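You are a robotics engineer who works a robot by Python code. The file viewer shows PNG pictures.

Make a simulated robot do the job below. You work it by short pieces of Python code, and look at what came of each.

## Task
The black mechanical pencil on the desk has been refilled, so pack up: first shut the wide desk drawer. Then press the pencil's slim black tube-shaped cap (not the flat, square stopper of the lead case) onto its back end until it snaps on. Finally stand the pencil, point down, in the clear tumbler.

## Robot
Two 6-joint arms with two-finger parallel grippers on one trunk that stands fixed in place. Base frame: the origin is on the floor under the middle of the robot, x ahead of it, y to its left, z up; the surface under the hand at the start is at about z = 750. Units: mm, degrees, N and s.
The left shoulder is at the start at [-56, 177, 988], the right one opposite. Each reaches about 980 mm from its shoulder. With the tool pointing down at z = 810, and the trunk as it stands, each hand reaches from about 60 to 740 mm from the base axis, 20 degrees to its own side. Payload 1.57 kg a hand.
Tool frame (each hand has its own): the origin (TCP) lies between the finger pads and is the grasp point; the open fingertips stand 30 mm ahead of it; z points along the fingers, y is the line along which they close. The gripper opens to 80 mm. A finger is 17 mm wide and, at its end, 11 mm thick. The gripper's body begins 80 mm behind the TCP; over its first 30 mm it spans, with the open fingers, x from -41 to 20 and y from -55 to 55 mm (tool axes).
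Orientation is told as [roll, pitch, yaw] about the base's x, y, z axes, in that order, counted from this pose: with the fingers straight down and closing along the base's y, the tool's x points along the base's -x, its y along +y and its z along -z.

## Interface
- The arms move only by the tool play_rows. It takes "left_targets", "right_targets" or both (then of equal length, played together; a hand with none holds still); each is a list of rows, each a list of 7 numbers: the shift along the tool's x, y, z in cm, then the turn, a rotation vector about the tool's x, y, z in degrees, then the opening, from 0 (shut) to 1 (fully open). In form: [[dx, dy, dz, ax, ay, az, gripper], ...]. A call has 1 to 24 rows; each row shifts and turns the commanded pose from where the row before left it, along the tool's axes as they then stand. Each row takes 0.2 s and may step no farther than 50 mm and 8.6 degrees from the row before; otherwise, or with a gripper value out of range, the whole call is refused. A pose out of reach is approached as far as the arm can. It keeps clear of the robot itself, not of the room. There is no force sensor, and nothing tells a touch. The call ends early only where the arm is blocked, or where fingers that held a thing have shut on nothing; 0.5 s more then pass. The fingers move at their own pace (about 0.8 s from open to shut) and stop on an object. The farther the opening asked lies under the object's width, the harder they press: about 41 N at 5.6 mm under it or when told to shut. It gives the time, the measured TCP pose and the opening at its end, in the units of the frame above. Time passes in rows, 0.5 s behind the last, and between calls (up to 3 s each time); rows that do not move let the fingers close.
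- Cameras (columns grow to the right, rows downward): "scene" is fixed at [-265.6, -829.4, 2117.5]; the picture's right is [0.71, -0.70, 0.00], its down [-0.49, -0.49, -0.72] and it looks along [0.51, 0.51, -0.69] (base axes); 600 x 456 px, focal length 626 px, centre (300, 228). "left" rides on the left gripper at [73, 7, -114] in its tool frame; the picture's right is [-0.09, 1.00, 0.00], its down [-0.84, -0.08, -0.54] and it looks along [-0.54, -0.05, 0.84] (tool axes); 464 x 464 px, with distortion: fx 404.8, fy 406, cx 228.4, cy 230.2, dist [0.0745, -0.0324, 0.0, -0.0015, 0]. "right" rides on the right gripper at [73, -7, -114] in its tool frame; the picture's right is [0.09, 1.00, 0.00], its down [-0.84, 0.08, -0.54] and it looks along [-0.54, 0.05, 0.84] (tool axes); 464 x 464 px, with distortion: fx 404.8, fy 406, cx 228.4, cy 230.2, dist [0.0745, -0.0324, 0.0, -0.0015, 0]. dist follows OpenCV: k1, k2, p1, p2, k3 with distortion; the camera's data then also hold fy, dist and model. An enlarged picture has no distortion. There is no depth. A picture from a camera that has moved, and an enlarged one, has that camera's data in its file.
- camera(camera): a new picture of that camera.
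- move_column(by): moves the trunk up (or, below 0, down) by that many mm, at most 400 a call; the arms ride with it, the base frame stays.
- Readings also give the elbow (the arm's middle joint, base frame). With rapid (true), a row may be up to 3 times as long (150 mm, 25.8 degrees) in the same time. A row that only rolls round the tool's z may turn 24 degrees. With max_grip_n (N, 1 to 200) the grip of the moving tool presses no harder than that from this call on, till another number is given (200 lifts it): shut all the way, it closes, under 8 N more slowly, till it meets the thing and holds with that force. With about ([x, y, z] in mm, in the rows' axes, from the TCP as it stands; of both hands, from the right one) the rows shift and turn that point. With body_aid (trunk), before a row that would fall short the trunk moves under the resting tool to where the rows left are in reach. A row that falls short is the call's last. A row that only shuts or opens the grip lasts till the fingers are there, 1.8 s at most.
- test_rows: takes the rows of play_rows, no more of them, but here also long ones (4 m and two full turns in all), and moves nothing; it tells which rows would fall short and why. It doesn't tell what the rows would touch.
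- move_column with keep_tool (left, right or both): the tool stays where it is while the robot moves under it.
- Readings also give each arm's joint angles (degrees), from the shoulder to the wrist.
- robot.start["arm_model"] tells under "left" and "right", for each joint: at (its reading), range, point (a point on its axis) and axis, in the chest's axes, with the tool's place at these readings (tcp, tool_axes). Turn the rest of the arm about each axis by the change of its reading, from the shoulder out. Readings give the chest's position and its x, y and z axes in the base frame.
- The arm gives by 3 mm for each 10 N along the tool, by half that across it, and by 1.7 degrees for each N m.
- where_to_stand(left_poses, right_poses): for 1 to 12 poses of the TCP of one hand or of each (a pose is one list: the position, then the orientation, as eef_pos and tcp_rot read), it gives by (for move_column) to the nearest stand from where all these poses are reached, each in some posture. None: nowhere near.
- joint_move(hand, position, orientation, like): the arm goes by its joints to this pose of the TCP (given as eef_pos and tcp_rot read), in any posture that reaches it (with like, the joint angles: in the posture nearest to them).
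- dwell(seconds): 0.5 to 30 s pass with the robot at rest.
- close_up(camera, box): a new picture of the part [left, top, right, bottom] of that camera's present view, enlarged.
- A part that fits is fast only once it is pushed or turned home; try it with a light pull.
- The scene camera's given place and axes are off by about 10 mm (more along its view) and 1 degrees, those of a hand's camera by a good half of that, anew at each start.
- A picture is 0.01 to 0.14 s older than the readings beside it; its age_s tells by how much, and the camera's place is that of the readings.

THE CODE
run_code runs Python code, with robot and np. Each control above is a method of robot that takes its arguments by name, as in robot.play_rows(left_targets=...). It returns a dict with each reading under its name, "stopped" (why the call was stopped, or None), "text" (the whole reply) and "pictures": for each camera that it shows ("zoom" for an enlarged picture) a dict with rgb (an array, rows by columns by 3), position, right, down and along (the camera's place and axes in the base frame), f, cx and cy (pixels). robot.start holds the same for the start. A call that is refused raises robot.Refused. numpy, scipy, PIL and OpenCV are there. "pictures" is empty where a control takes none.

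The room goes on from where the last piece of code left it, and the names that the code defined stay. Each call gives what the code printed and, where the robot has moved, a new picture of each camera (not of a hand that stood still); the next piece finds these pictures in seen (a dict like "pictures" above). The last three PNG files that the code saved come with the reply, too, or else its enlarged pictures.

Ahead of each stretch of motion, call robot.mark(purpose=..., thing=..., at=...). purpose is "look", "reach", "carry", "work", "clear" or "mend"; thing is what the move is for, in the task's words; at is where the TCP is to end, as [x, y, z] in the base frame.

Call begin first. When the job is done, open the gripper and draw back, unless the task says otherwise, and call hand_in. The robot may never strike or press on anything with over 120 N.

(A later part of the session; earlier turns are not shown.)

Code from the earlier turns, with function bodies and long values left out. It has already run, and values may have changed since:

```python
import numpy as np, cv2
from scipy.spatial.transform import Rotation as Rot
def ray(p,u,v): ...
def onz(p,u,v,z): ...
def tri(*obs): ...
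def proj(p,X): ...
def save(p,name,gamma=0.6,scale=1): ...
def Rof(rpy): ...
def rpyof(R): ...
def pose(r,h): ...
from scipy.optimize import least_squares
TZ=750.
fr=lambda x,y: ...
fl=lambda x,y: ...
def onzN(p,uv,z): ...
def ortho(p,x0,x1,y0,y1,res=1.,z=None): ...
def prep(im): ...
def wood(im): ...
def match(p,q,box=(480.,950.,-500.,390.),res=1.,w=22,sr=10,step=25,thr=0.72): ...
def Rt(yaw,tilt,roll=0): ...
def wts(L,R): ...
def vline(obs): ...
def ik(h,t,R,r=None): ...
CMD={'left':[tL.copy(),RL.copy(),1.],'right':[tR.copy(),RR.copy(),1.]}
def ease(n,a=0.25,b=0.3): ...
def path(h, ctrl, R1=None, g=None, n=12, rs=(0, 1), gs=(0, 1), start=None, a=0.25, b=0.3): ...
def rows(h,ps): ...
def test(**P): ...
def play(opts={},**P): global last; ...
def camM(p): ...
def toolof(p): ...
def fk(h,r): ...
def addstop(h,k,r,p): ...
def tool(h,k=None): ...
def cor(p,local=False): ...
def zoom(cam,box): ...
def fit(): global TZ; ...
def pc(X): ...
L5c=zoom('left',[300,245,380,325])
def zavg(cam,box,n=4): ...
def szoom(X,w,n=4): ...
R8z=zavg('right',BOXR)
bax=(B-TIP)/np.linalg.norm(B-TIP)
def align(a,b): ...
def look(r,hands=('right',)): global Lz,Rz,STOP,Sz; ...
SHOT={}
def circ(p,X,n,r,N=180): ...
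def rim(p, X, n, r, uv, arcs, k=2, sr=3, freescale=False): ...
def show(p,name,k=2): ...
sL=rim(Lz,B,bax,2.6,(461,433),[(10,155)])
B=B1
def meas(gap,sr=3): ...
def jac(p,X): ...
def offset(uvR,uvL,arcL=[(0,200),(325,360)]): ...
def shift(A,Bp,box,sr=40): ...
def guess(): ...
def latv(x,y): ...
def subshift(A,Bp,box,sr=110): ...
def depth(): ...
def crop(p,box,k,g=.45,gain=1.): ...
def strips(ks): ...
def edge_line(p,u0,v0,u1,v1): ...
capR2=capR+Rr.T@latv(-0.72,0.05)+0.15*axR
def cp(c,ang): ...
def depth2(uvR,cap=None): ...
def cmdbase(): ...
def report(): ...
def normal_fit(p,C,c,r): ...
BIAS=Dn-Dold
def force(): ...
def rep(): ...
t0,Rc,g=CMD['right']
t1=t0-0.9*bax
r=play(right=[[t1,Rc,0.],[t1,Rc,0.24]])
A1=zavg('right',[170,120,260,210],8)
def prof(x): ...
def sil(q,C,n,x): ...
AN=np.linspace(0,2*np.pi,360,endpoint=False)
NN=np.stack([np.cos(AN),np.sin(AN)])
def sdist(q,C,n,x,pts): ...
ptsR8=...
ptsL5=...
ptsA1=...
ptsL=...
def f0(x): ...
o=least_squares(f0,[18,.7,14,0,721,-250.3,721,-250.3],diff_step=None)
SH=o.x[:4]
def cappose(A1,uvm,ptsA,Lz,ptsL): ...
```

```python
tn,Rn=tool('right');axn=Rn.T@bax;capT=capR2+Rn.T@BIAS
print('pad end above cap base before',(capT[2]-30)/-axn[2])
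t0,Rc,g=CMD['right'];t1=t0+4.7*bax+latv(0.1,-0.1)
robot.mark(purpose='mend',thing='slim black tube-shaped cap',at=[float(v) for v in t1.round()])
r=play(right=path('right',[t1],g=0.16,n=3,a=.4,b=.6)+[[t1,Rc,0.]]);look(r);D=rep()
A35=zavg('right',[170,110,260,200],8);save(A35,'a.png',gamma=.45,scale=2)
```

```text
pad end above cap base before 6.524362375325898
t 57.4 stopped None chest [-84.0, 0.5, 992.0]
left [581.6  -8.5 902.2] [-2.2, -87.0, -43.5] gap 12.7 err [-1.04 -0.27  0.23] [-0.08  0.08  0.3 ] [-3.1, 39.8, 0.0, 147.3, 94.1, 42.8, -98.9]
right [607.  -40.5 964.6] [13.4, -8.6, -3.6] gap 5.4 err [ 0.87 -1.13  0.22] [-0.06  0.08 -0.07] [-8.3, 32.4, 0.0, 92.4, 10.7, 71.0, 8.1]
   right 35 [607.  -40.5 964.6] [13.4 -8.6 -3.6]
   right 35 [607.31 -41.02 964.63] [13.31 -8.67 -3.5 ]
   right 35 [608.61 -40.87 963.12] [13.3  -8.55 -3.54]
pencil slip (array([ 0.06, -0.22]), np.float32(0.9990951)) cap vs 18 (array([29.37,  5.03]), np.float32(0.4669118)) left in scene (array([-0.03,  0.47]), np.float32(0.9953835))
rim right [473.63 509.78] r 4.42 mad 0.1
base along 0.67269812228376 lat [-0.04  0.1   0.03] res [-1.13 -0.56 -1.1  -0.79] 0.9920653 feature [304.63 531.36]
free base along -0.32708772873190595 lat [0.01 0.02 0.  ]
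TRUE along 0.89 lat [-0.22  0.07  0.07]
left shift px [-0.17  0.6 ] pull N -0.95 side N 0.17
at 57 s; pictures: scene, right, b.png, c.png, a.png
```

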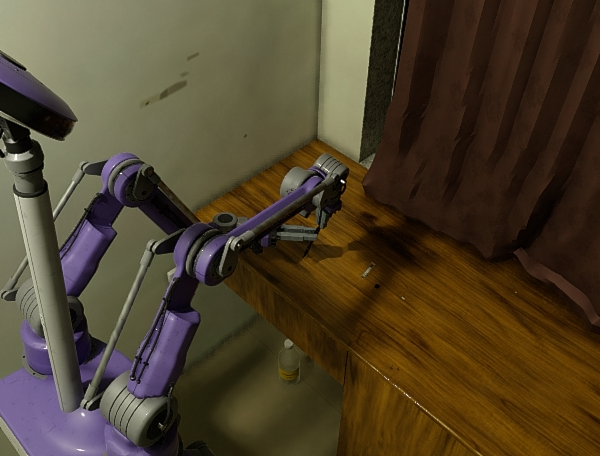

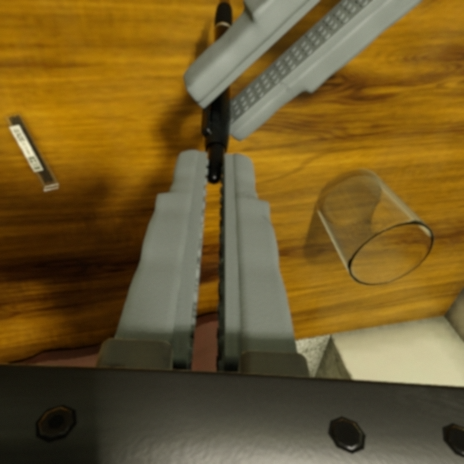

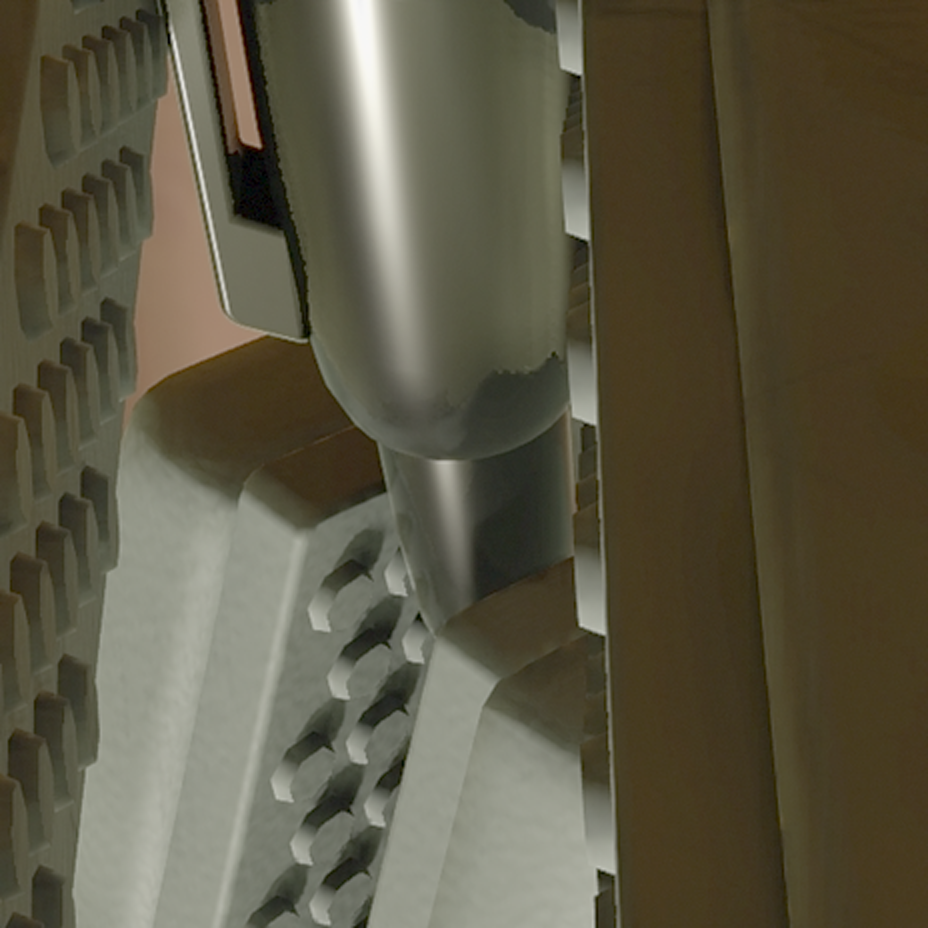

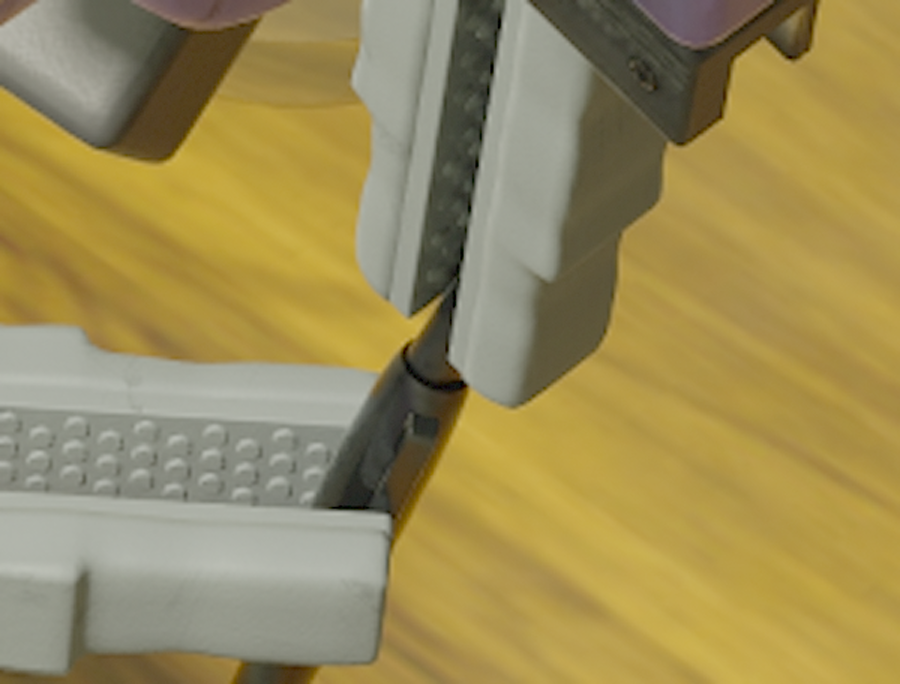

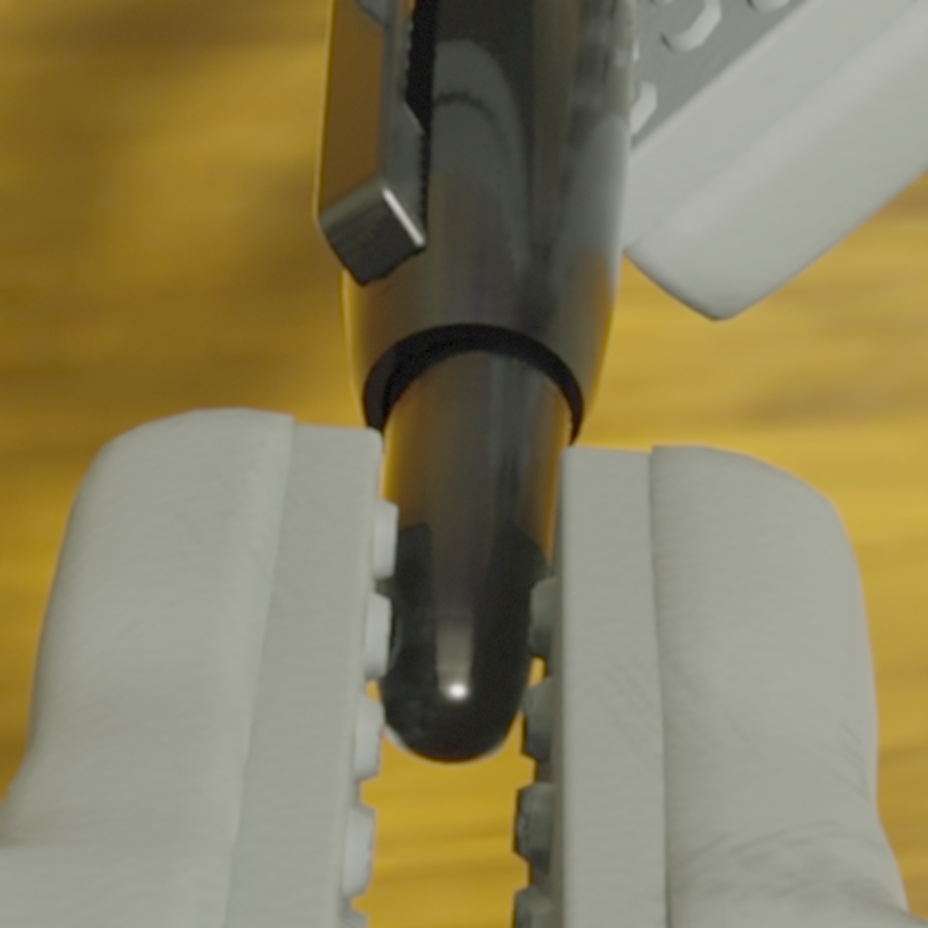

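```python
t0,Rc,g=CMD['right'];gp=np.array([0.3,0,31.]);R1=Rc@Rot.from_rotvec([0,np.radians(-1.3),0]).as_matrix()
t1=t0+Rc@gp-R1@gp-7.5*bax+latv(-0.5,0.15)
robot.mark(purpose='work',thing='slim black tube-shaped cap',at=[float(v) for v in t1.round()])
r=play(right=path('right',[t1],R1,n=9,a=.3,b=.4,rs=(0,.4)));look(r);D=rep()
def capinfo(D): print('cap depth',5.3-D@bax,'cap slip',subshift(SHOT[35][0],Rz,(400,750,510,880),20))
capinfo(D)
```

```text
t 59.3 stopped None chest [-84.1, 0.5, 992.0]
left [582.9  -8.1 900.9] [-2.3, -86.4, -43.5] gap 12.7 err [ 0.26  0.13 -1.07] [0.33 0.52 0.2 ] [-3.1, 39.7, 0.0, 147.2, 93.4, 42.7, -98.4]
right [604.7 -39.3 958.6] [13.7, -10.0, -4.0] gap 5.4 err [ 1.36 -1.85  1.3 ] [ 0.18 -0.07 -0.12] [-8.4, 31.3, 0.0, 94.4, 10.8, 69.5, 8.2]
   right 36 [604.7 -39.3 958.6] [ 13.7 -10.   -4. ]
   right 36 [605.13 -39.74 959.57] [ 13.72 -10.02  -3.85]
   right 36 [606.65 -39.84 957.82] [13.7  -9.96 -3.93]
pencil slip (array([-0.09, -0.59]), np.float32(0.9743417)) cap vs 18 (array([27.72,  6.69]), np.float32(0.49177876)) left in scene (array([-1.09,  6.05]), np.float32(0.99445707))
rim right [477.42 578.4 ] r 4.42 mad 0.1
base along -3.157312898989673 lat [-0.11 -0.24 -0.03] res [-0.9  -0.48 -0.89 -0.64] 0.9896313 feature [282.96 460.22]
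free base along -7.854988747945997 lat [-0.35  0.17  0.12]
TRUE along -2.94 lat [-0.28 -0.26 -0.  ]
left shift px [-1.1   6.17] pull N -9.66 side N 2.22
cap depth 8.235110367993318 cap slip (array([-0.19,  0.22]), np.float32(0.99622136))
at 59 s; pictures: scene, right, a.png, b.png, c.png
```

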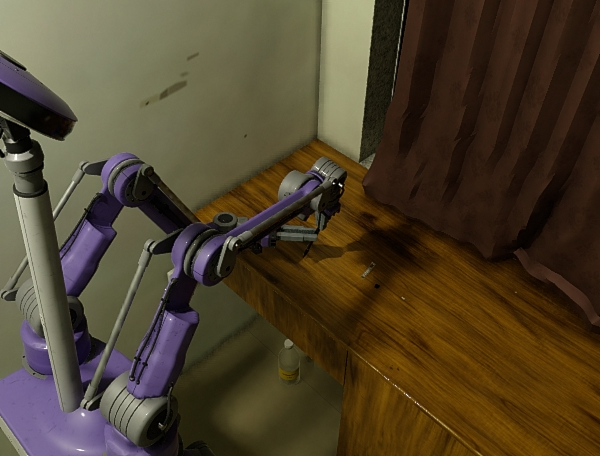

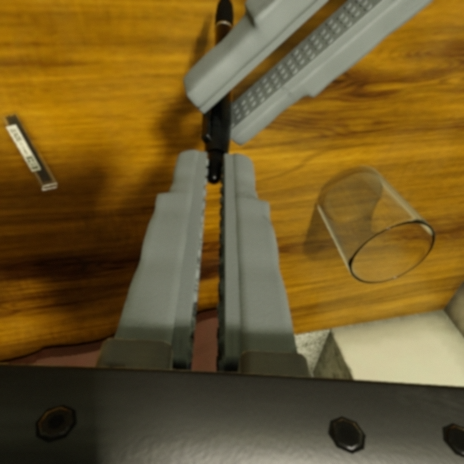

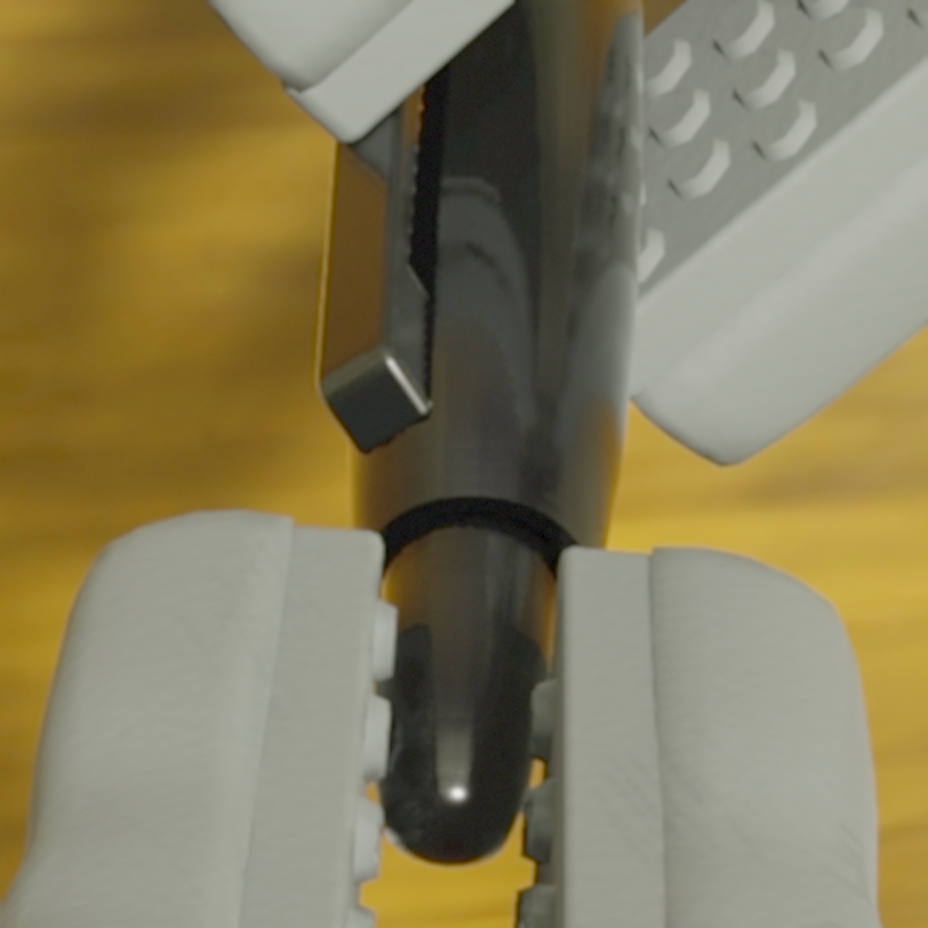

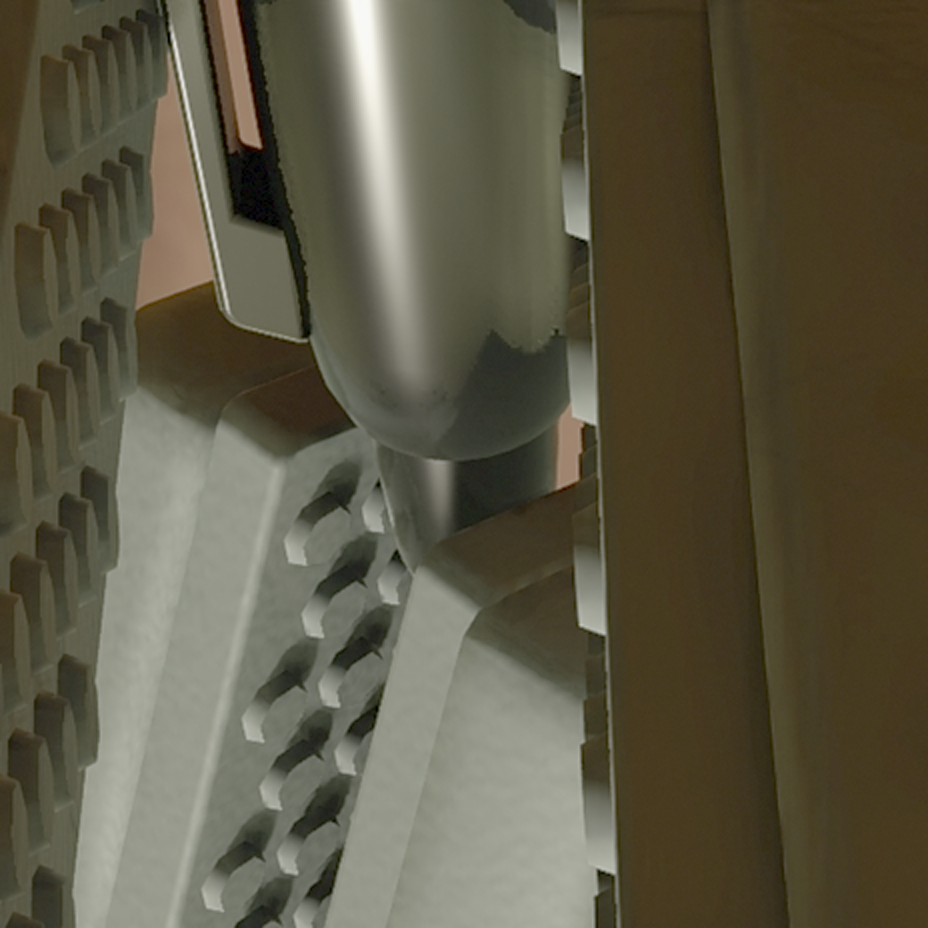

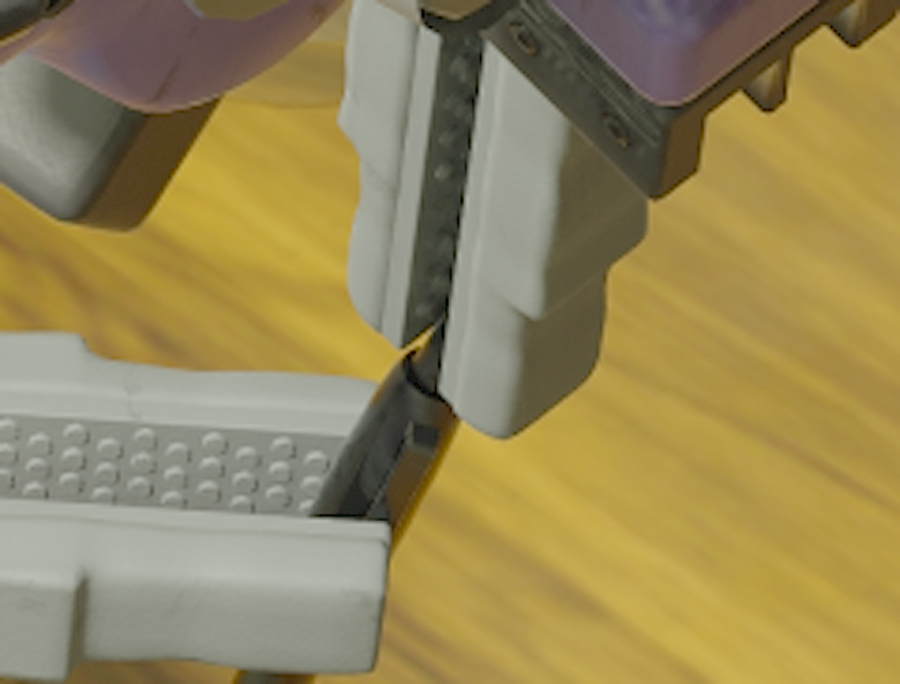

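```python
t0,Rc,g=CMD['right'];t1=t0-4*bax+latv(-0.1,0.35)
r=play(right=path('right',[t1],n=5,a=.3,b=.4));look(r);D=rep();capinfo(D)
```

```text
t 60.5 stopped None chest [-84.0, 0.5, 992.0]
left [582.3  -6.7 900.2] [-1.3, -86.3, -44.6] gap 12.7 err [-0.34  1.53 -1.77] [0.44 0.55 0.1 ] [-3.0, 39.7, 0.0, 147.4, 93.1, 42.7, -98.2]
right [603.7 -39.2 958. ] [13.7, -10.2, -4.0] gap 5.4 err [ 1.31 -3.03  4.39] [ 0.16 -0.27 -0.12] [-8.5, 31.1, 0.0, 94.8, 10.7, 69.2, 8.4]
   right 37 [603.7 -39.2 958. ] [ 13.7 -10.2  -4. ]
   right 37 [604.51 -39.41 957.15] [ 13.6  -10.24  -4.1 ]
   right 37 [606.28 -39.14 956.56] [ 13.71 -10.21  -4.07]
pencil slip (array([-0.13, -0.61]), np.float32(0.97755826)) cap vs 18 (array([25.13, 12.31]), np.float32(0.48053363)) left in scene (array([-7.81,  9.03]), np.float32(0.99610823))
rim right [475.48 583.86] r 4.42 mad 0.1
base along -3.3503299227564574 lat [-0.2  -0.16  0.01] res [-1.21 -0.65 -1.2  -0.86] 0.99002254 feature [282.55 460.07]
free base along -11.85498874794601 lat [-0.45  0.52  0.23]
TRUE along -3.13 lat [-0.37 -0.18  0.04]
left shift px [-7.83  9.16] pull N -15.89 side N -1.49
cap depth 8.428127391760103 cap slip (array([-0.32,  0.32]), np.float32(0.9944242))
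at 61 s; pictures: scene, a.png, b.png, c.png
```

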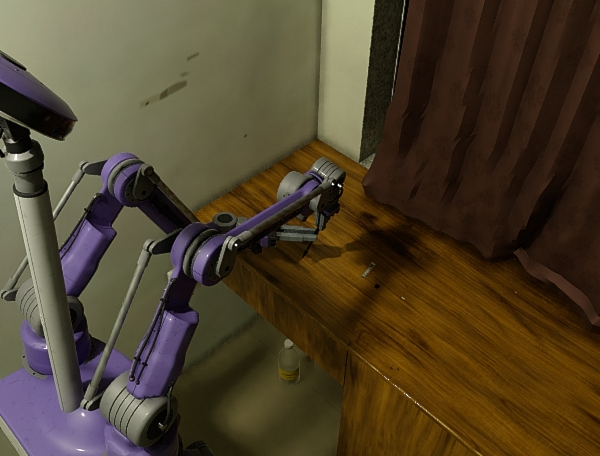

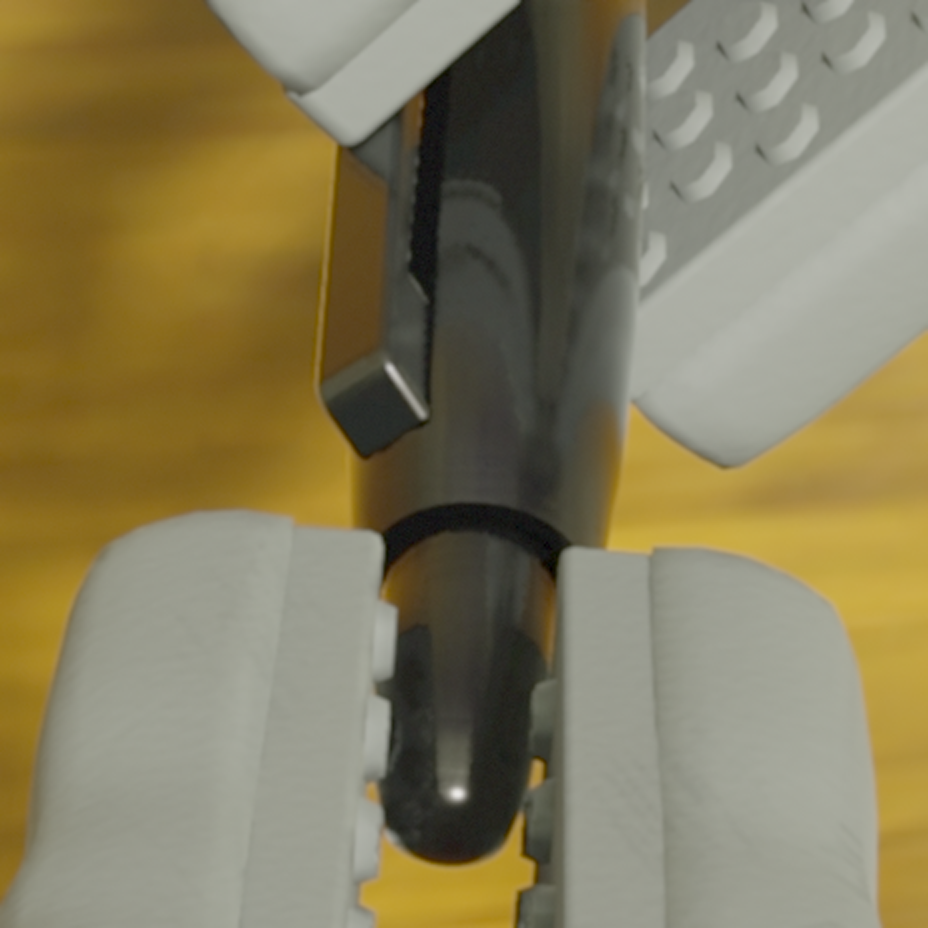

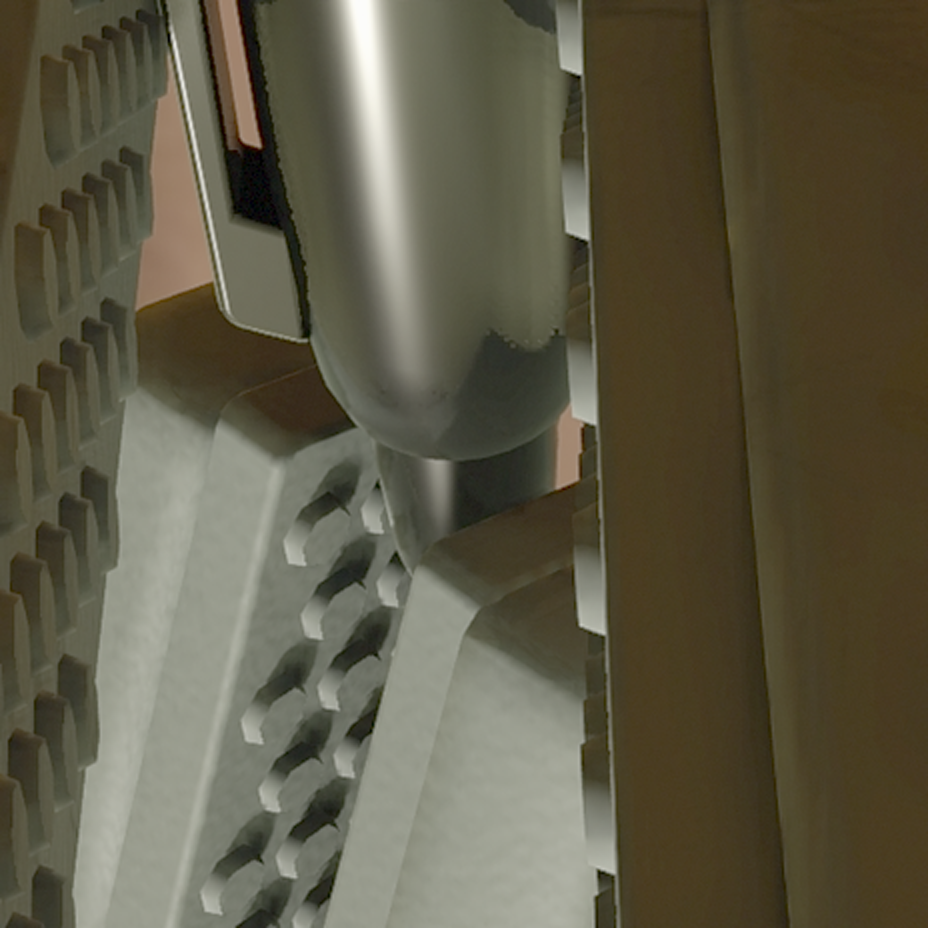

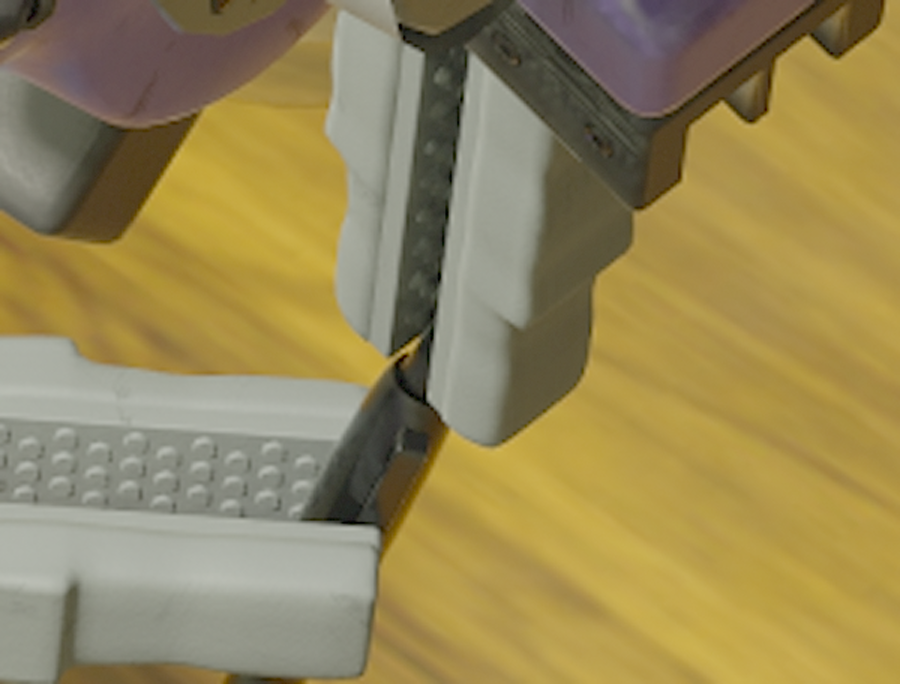

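```python
def force():
    d=subshift(SHOT[34][2],Sz,(200,640,460,860),24)[0]/5.6
    Fh=d[0]/0.22;Fv=-d[1]/0.72/0.155
    print('left shift px',d*5.6,'pull N',round(0.31*Fh+0.95*Fv,2),'side N',round(0.95*Fh-0.31*Fv,2))
t0,Rc,g=CMD['right'];t1=t0+9.6*bax+latv(-0.05,-0.45)
robot.mark(purpose='work',thing='slim black tube-shaped cap (light pull)',at=[float(v) for v in t1.round()])
r=play(right=path('right',[t1],n=8,a=.3,b=.6));look(r);D=rep();capinfo(D)
```

```text
t 62.3 stopped None chest [-84.1, 0.5, 992.0]
left [581.7  -6.8 903.4] [-3.4, -86.7, -42.6] gap 12.7 err [-0.94  1.43  1.43] [0.08 0.35 0.01] [-3.1, 39.8, 0.0, 147.2, 93.9, 42.7, -98.7]
right [607.1 -39.8 961.4] [13.7, -9.9, -3.9] gap 5.4 err [ 2.72 -0.97 -1.23] [ 0.18  0.03 -0.02] [-8.4, 31.4, 0.0, 93.6, 10.7, 69.6, 8.2]
   right 38 [607.1 -39.8 961.4] [13.7 -9.9 -3.9]
   right 38 [607.32 -39.54 964.42] [13.56 -9.98 -3.97]
   right 38 [607.71 -40.1  961.61] [13.58 -9.88 -3.87]
pencil slip (array([ 0.16, -0.48]), np.float32(0.9973014)) cap vs 18 (array([25.29, -5.82]), np.float32(0.45610562)) left in scene (array([-1.02,  0.56]), np.float32(0.9949003))
rim right [480.65 536.2 ] r 4.42 mad 0.1
base along -0.7821838104629413 lat [-0.12 -0.23 -0.03] res [-1.42 -0.74 -1.39 -1.  ] 0.9904994 feature [290.88 502.15]
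free base along -2.254988747946004 lat [-0.5   0.07  0.13]
TRUE along -0.56 lat [-0.29 -0.25  0.  ]
left shift px [-0.6  -0.04] pull N -0.09 side N -0.49
cap depth 5.859981279466586 cap slip (array([-0.35,  0.37]), np.float32(0.99358046))
at 62 s; pictures: scene, right, a.png, b.png, c.png
```

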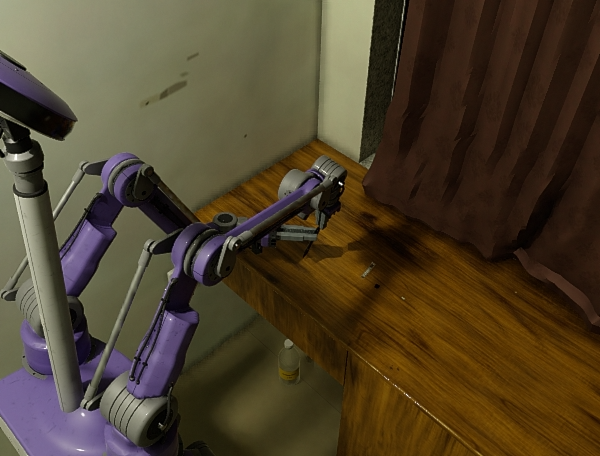

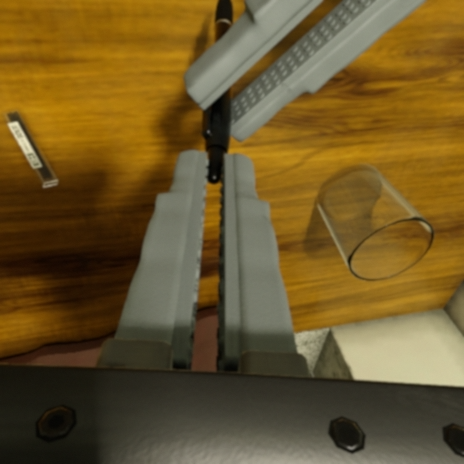

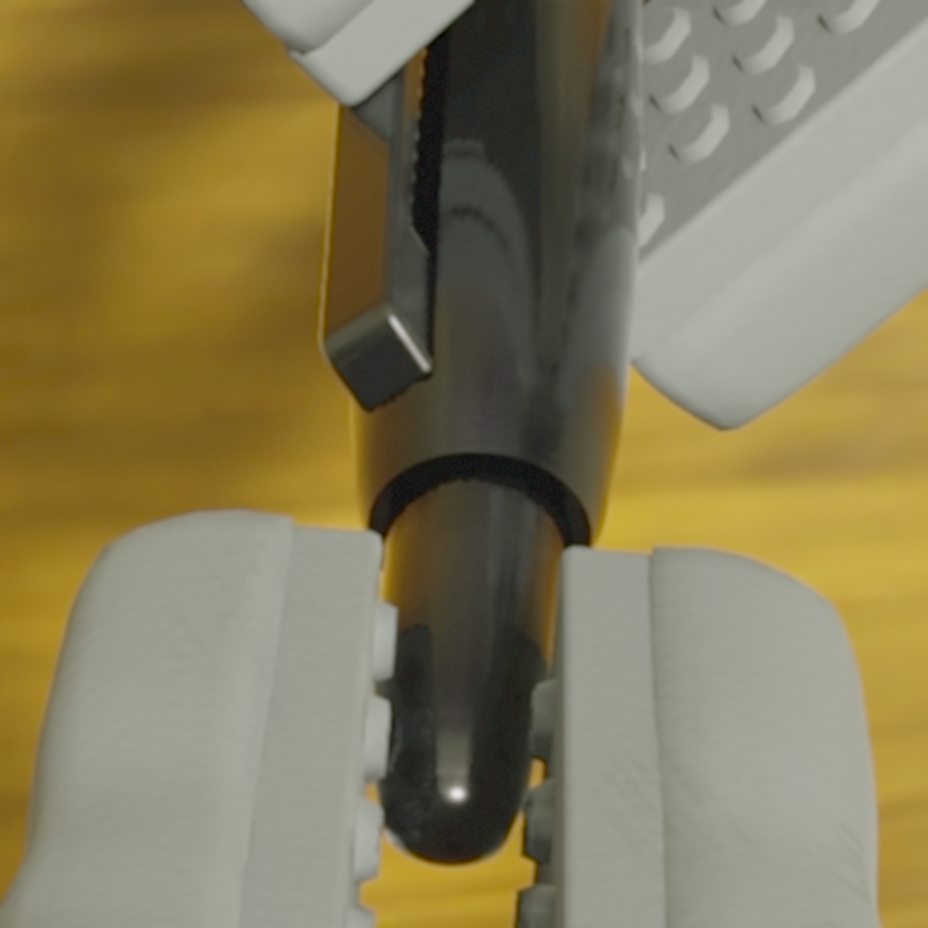

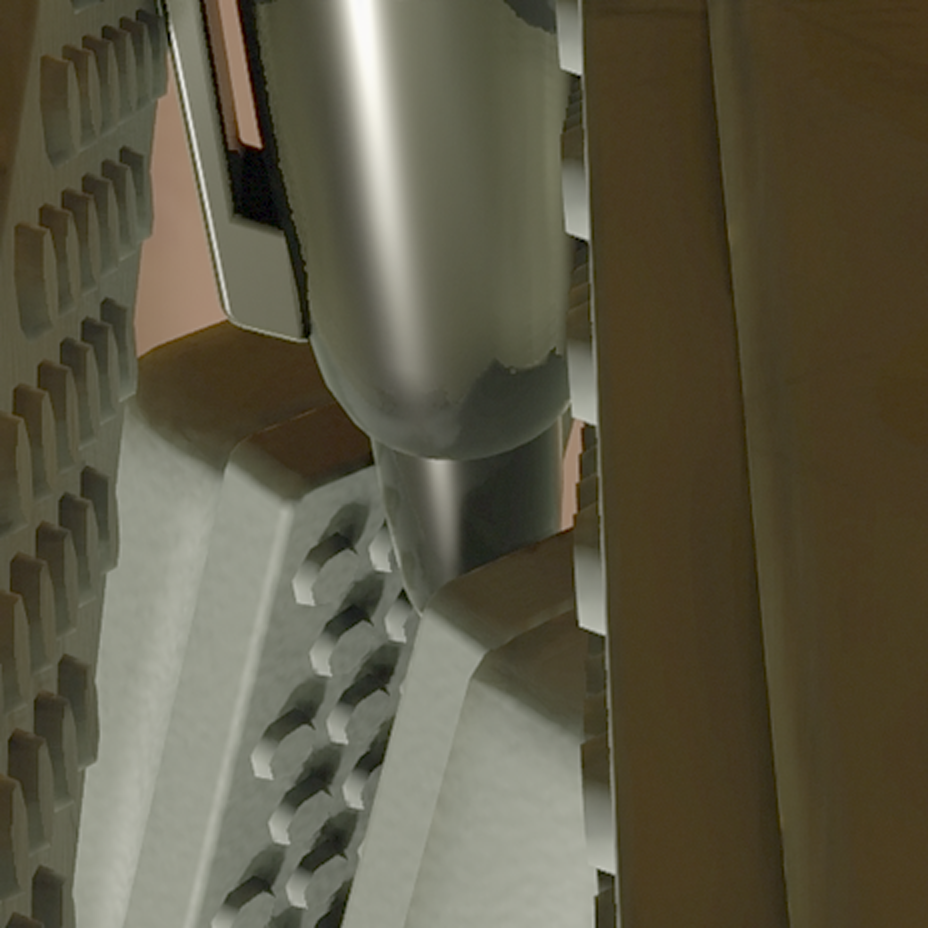

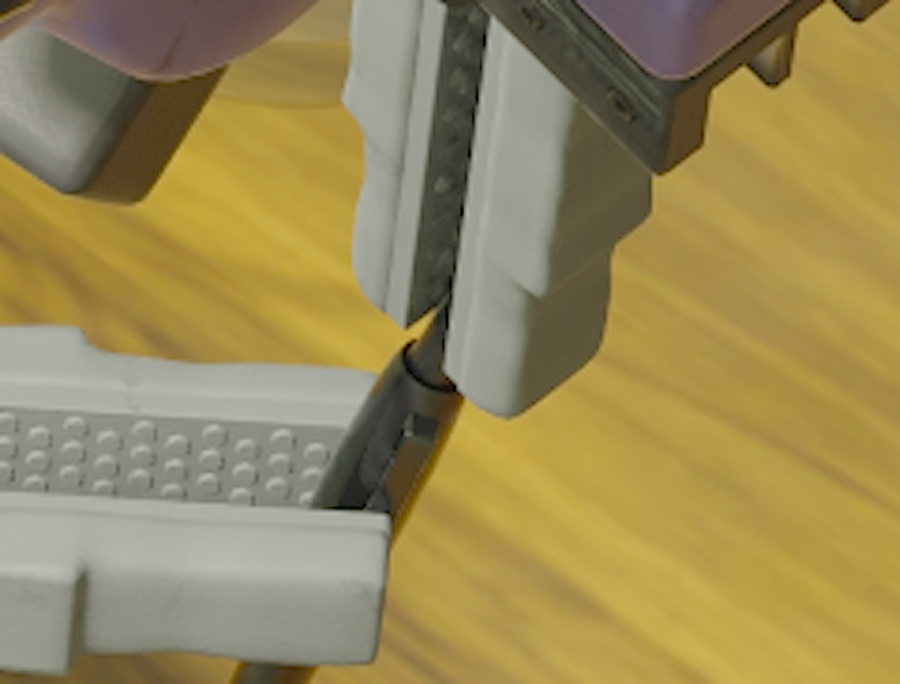

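```python
t0,Rc,g=CMD['right'];t1=t0+1.6*bax
r=play(right=path('right',[t1],n=3,a=.3,b=.6));look(r);D=rep();capinfo(D)
print('right hand in scene vs 38',subshift(SHOT[38][2],Sz,(620,360,820,560),20))
```

```text
t 63.0 stopped None chest [-84.0, 0.5, 992.0]
left [581.6  -7.1 903.6] [-3.0, -86.9, -42.9] gap 12.7 err [-1.04  1.13  1.63] [-0.04  0.18  0.1 ] [-3.1, 39.8, 0.0, 147.2, 94.0, 42.7, -98.8]
right [607.1 -40.2 961.7] [13.7, -9.9, -3.9] gap 5.4 err [ 2.38 -1.   -2.45] [ 0.18  0.03 -0.02] [-8.4, 31.3, 0.0, 93.6, 10.7, 69.6, 8.2]
   right 39 [607.1 -40.2 961.7] [13.7 -9.9 -3.9]
   right 39 [607.28 -39.98 964.69] [13.58 -9.95 -3.97]
   right 39 [607.37 -40.18 961.92] [13.58 -9.88 -3.87]
pencil slip (array([ 0.12, -0.41]), np.float32(0.997921)) cap vs 18 (array([25.25, -5.73]), np.float32(0.45587006)) left in scene (array([0.35, 0.51]), np.float32(0.99458104))
rim right [480.49 535.53] r 4.42 mad 0.1
base along -0.7683687386887627 lat [-0.11 -0.23 -0.03] res [-1.28 -0.67 -1.25 -0.89] 0.99024665 feature [290.8  501.96]
free base along -0.6549887479460405 lat [-0.5   0.07  0.13]
TRUE along -0.55 lat [-0.28 -0.25  0.  ]
left shift px [ 0.76 -0.12] pull N 0.37 side N 0.53
cap depth 5.8461662076924075 cap slip (array([-0.33,  0.41]), np.float32(0.9931641))
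right hand in scene vs 38 (array([ 1.57, -0.41]), np.float32(0.9977878))
at 63 s; pictures: scene, a.png, b.png, c.png
```

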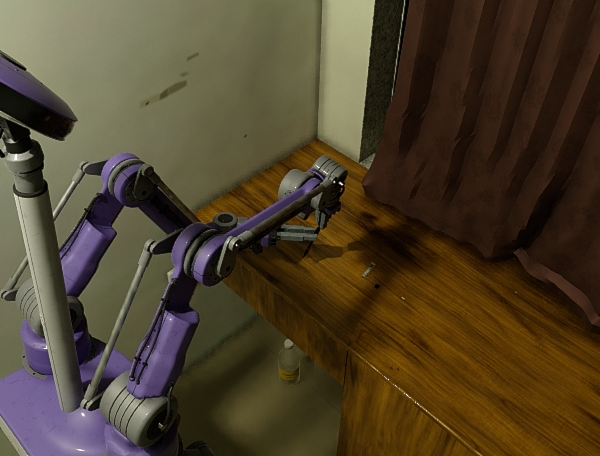

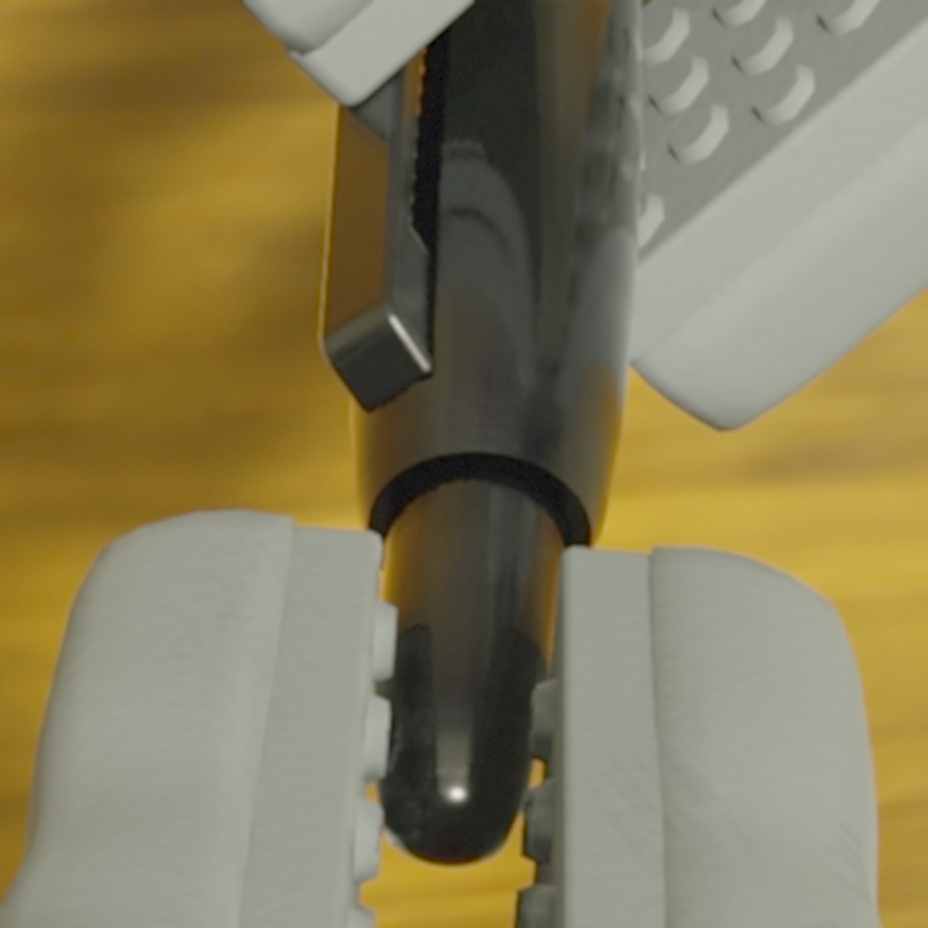

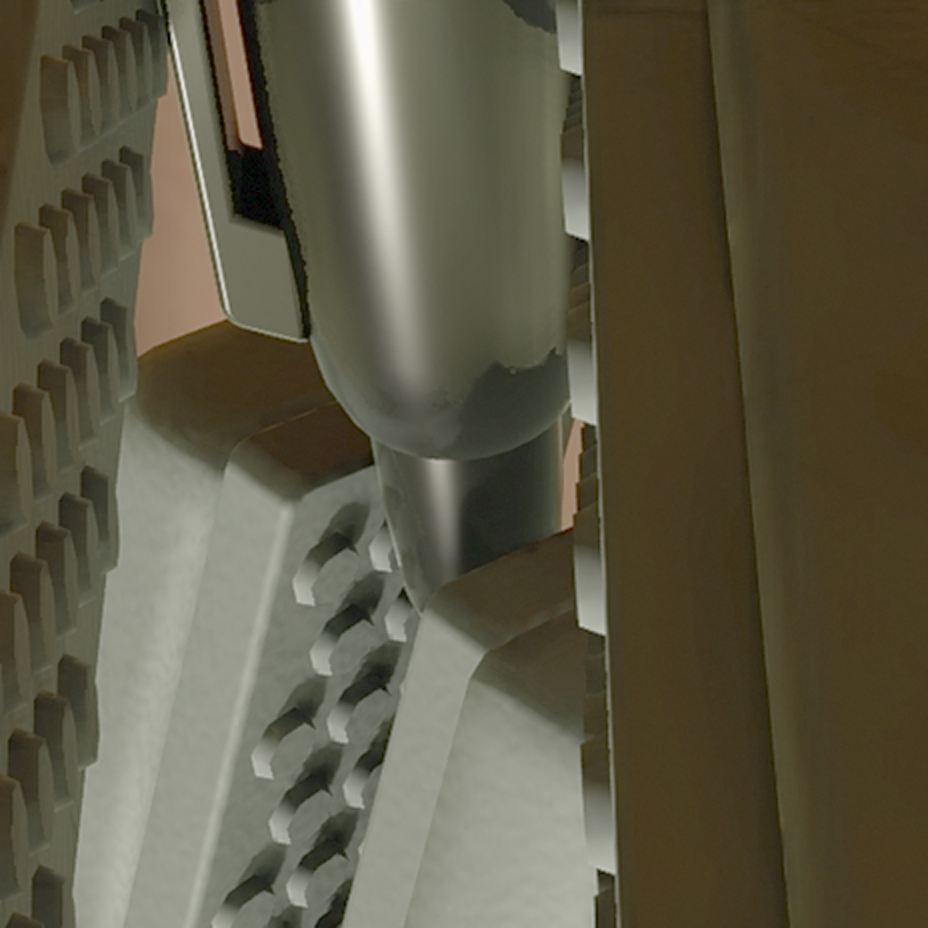

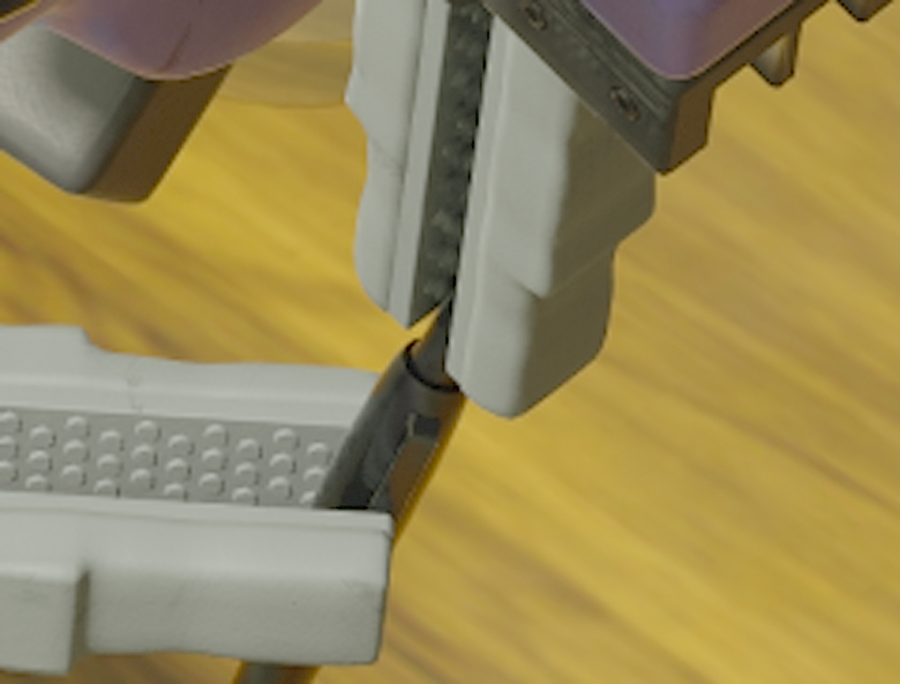

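```python
t0,Rc,g=CMD['right'];t1=t0+0.8*bax+latv(-0.1,0.1)
r=play(right=path('right',[t1],n=2,a=.3,b=.6));look(r);D=rep();capinfo(D)
print('right hand in scene vs 38',subshift(SHOT[38][2],Sz,(620,360,820,560),20))
```

```text
t 63.5 stopped None chest [-84.0, 0.5, 992.0]
left [581.6  -7.1 903.6] [-2.7, -86.9, -43.1] gap 12.7 err [-1.04  1.13  1.63] [-0.03  0.17  0.2 ] [-3.1, 39.8, 0.0, 147.2, 94.0, 42.7, -98.8]
right [607.  -40.2 961.7] [13.7, -9.9, -3.9] gap 5.4 err [ 2.21 -0.91 -3.25] [ 0.18  0.03 -0.02] [-8.4, 31.3, 0.0, 93.6, 10.7, 69.6, 8.2]
   right 40 [607.  -40.2 961.7] [13.7 -9.9 -3.9]
   right 40 [607.18 -39.98 964.7 ] [13.59 -9.95 -3.97]
   right 40 [607.37 -40.18 961.92] [13.58 -9.88 -3.87]
pencil slip (array([ 0.11, -0.39]), np.float32(0.99802905)) cap vs 18 (array([25.3 , -1.84]), np.float32(0.45481575)) left in scene (array([0.25, 0.48]), np.float32(0.9952887))
rim right [480.39 535.44] r 4.42 mad 0.09
base along -0.7636154447088894 lat [-0.11 -0.23 -0.03] res [-1.24 -0.65 -1.22 -0.87] 0.99054664 feature [290.74 502.07]
free base along 0.14501125205397566 lat [-0.6   0.17  0.17]
TRUE along -0.54 lat [-0.28 -0.25  0.  ]
left shift px [ 0.5  -0.13] pull N 0.33 side N 0.32
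cap depth 5.841412913712535 cap slip (array([-0.32,  0.4 ]), np.float32(0.99330944))
right hand in scene vs 38 (array([1.36, 0.14]), np.float32(0.99802256))
at 64 s; pictures: scene, a.png, b.png, c.png
```

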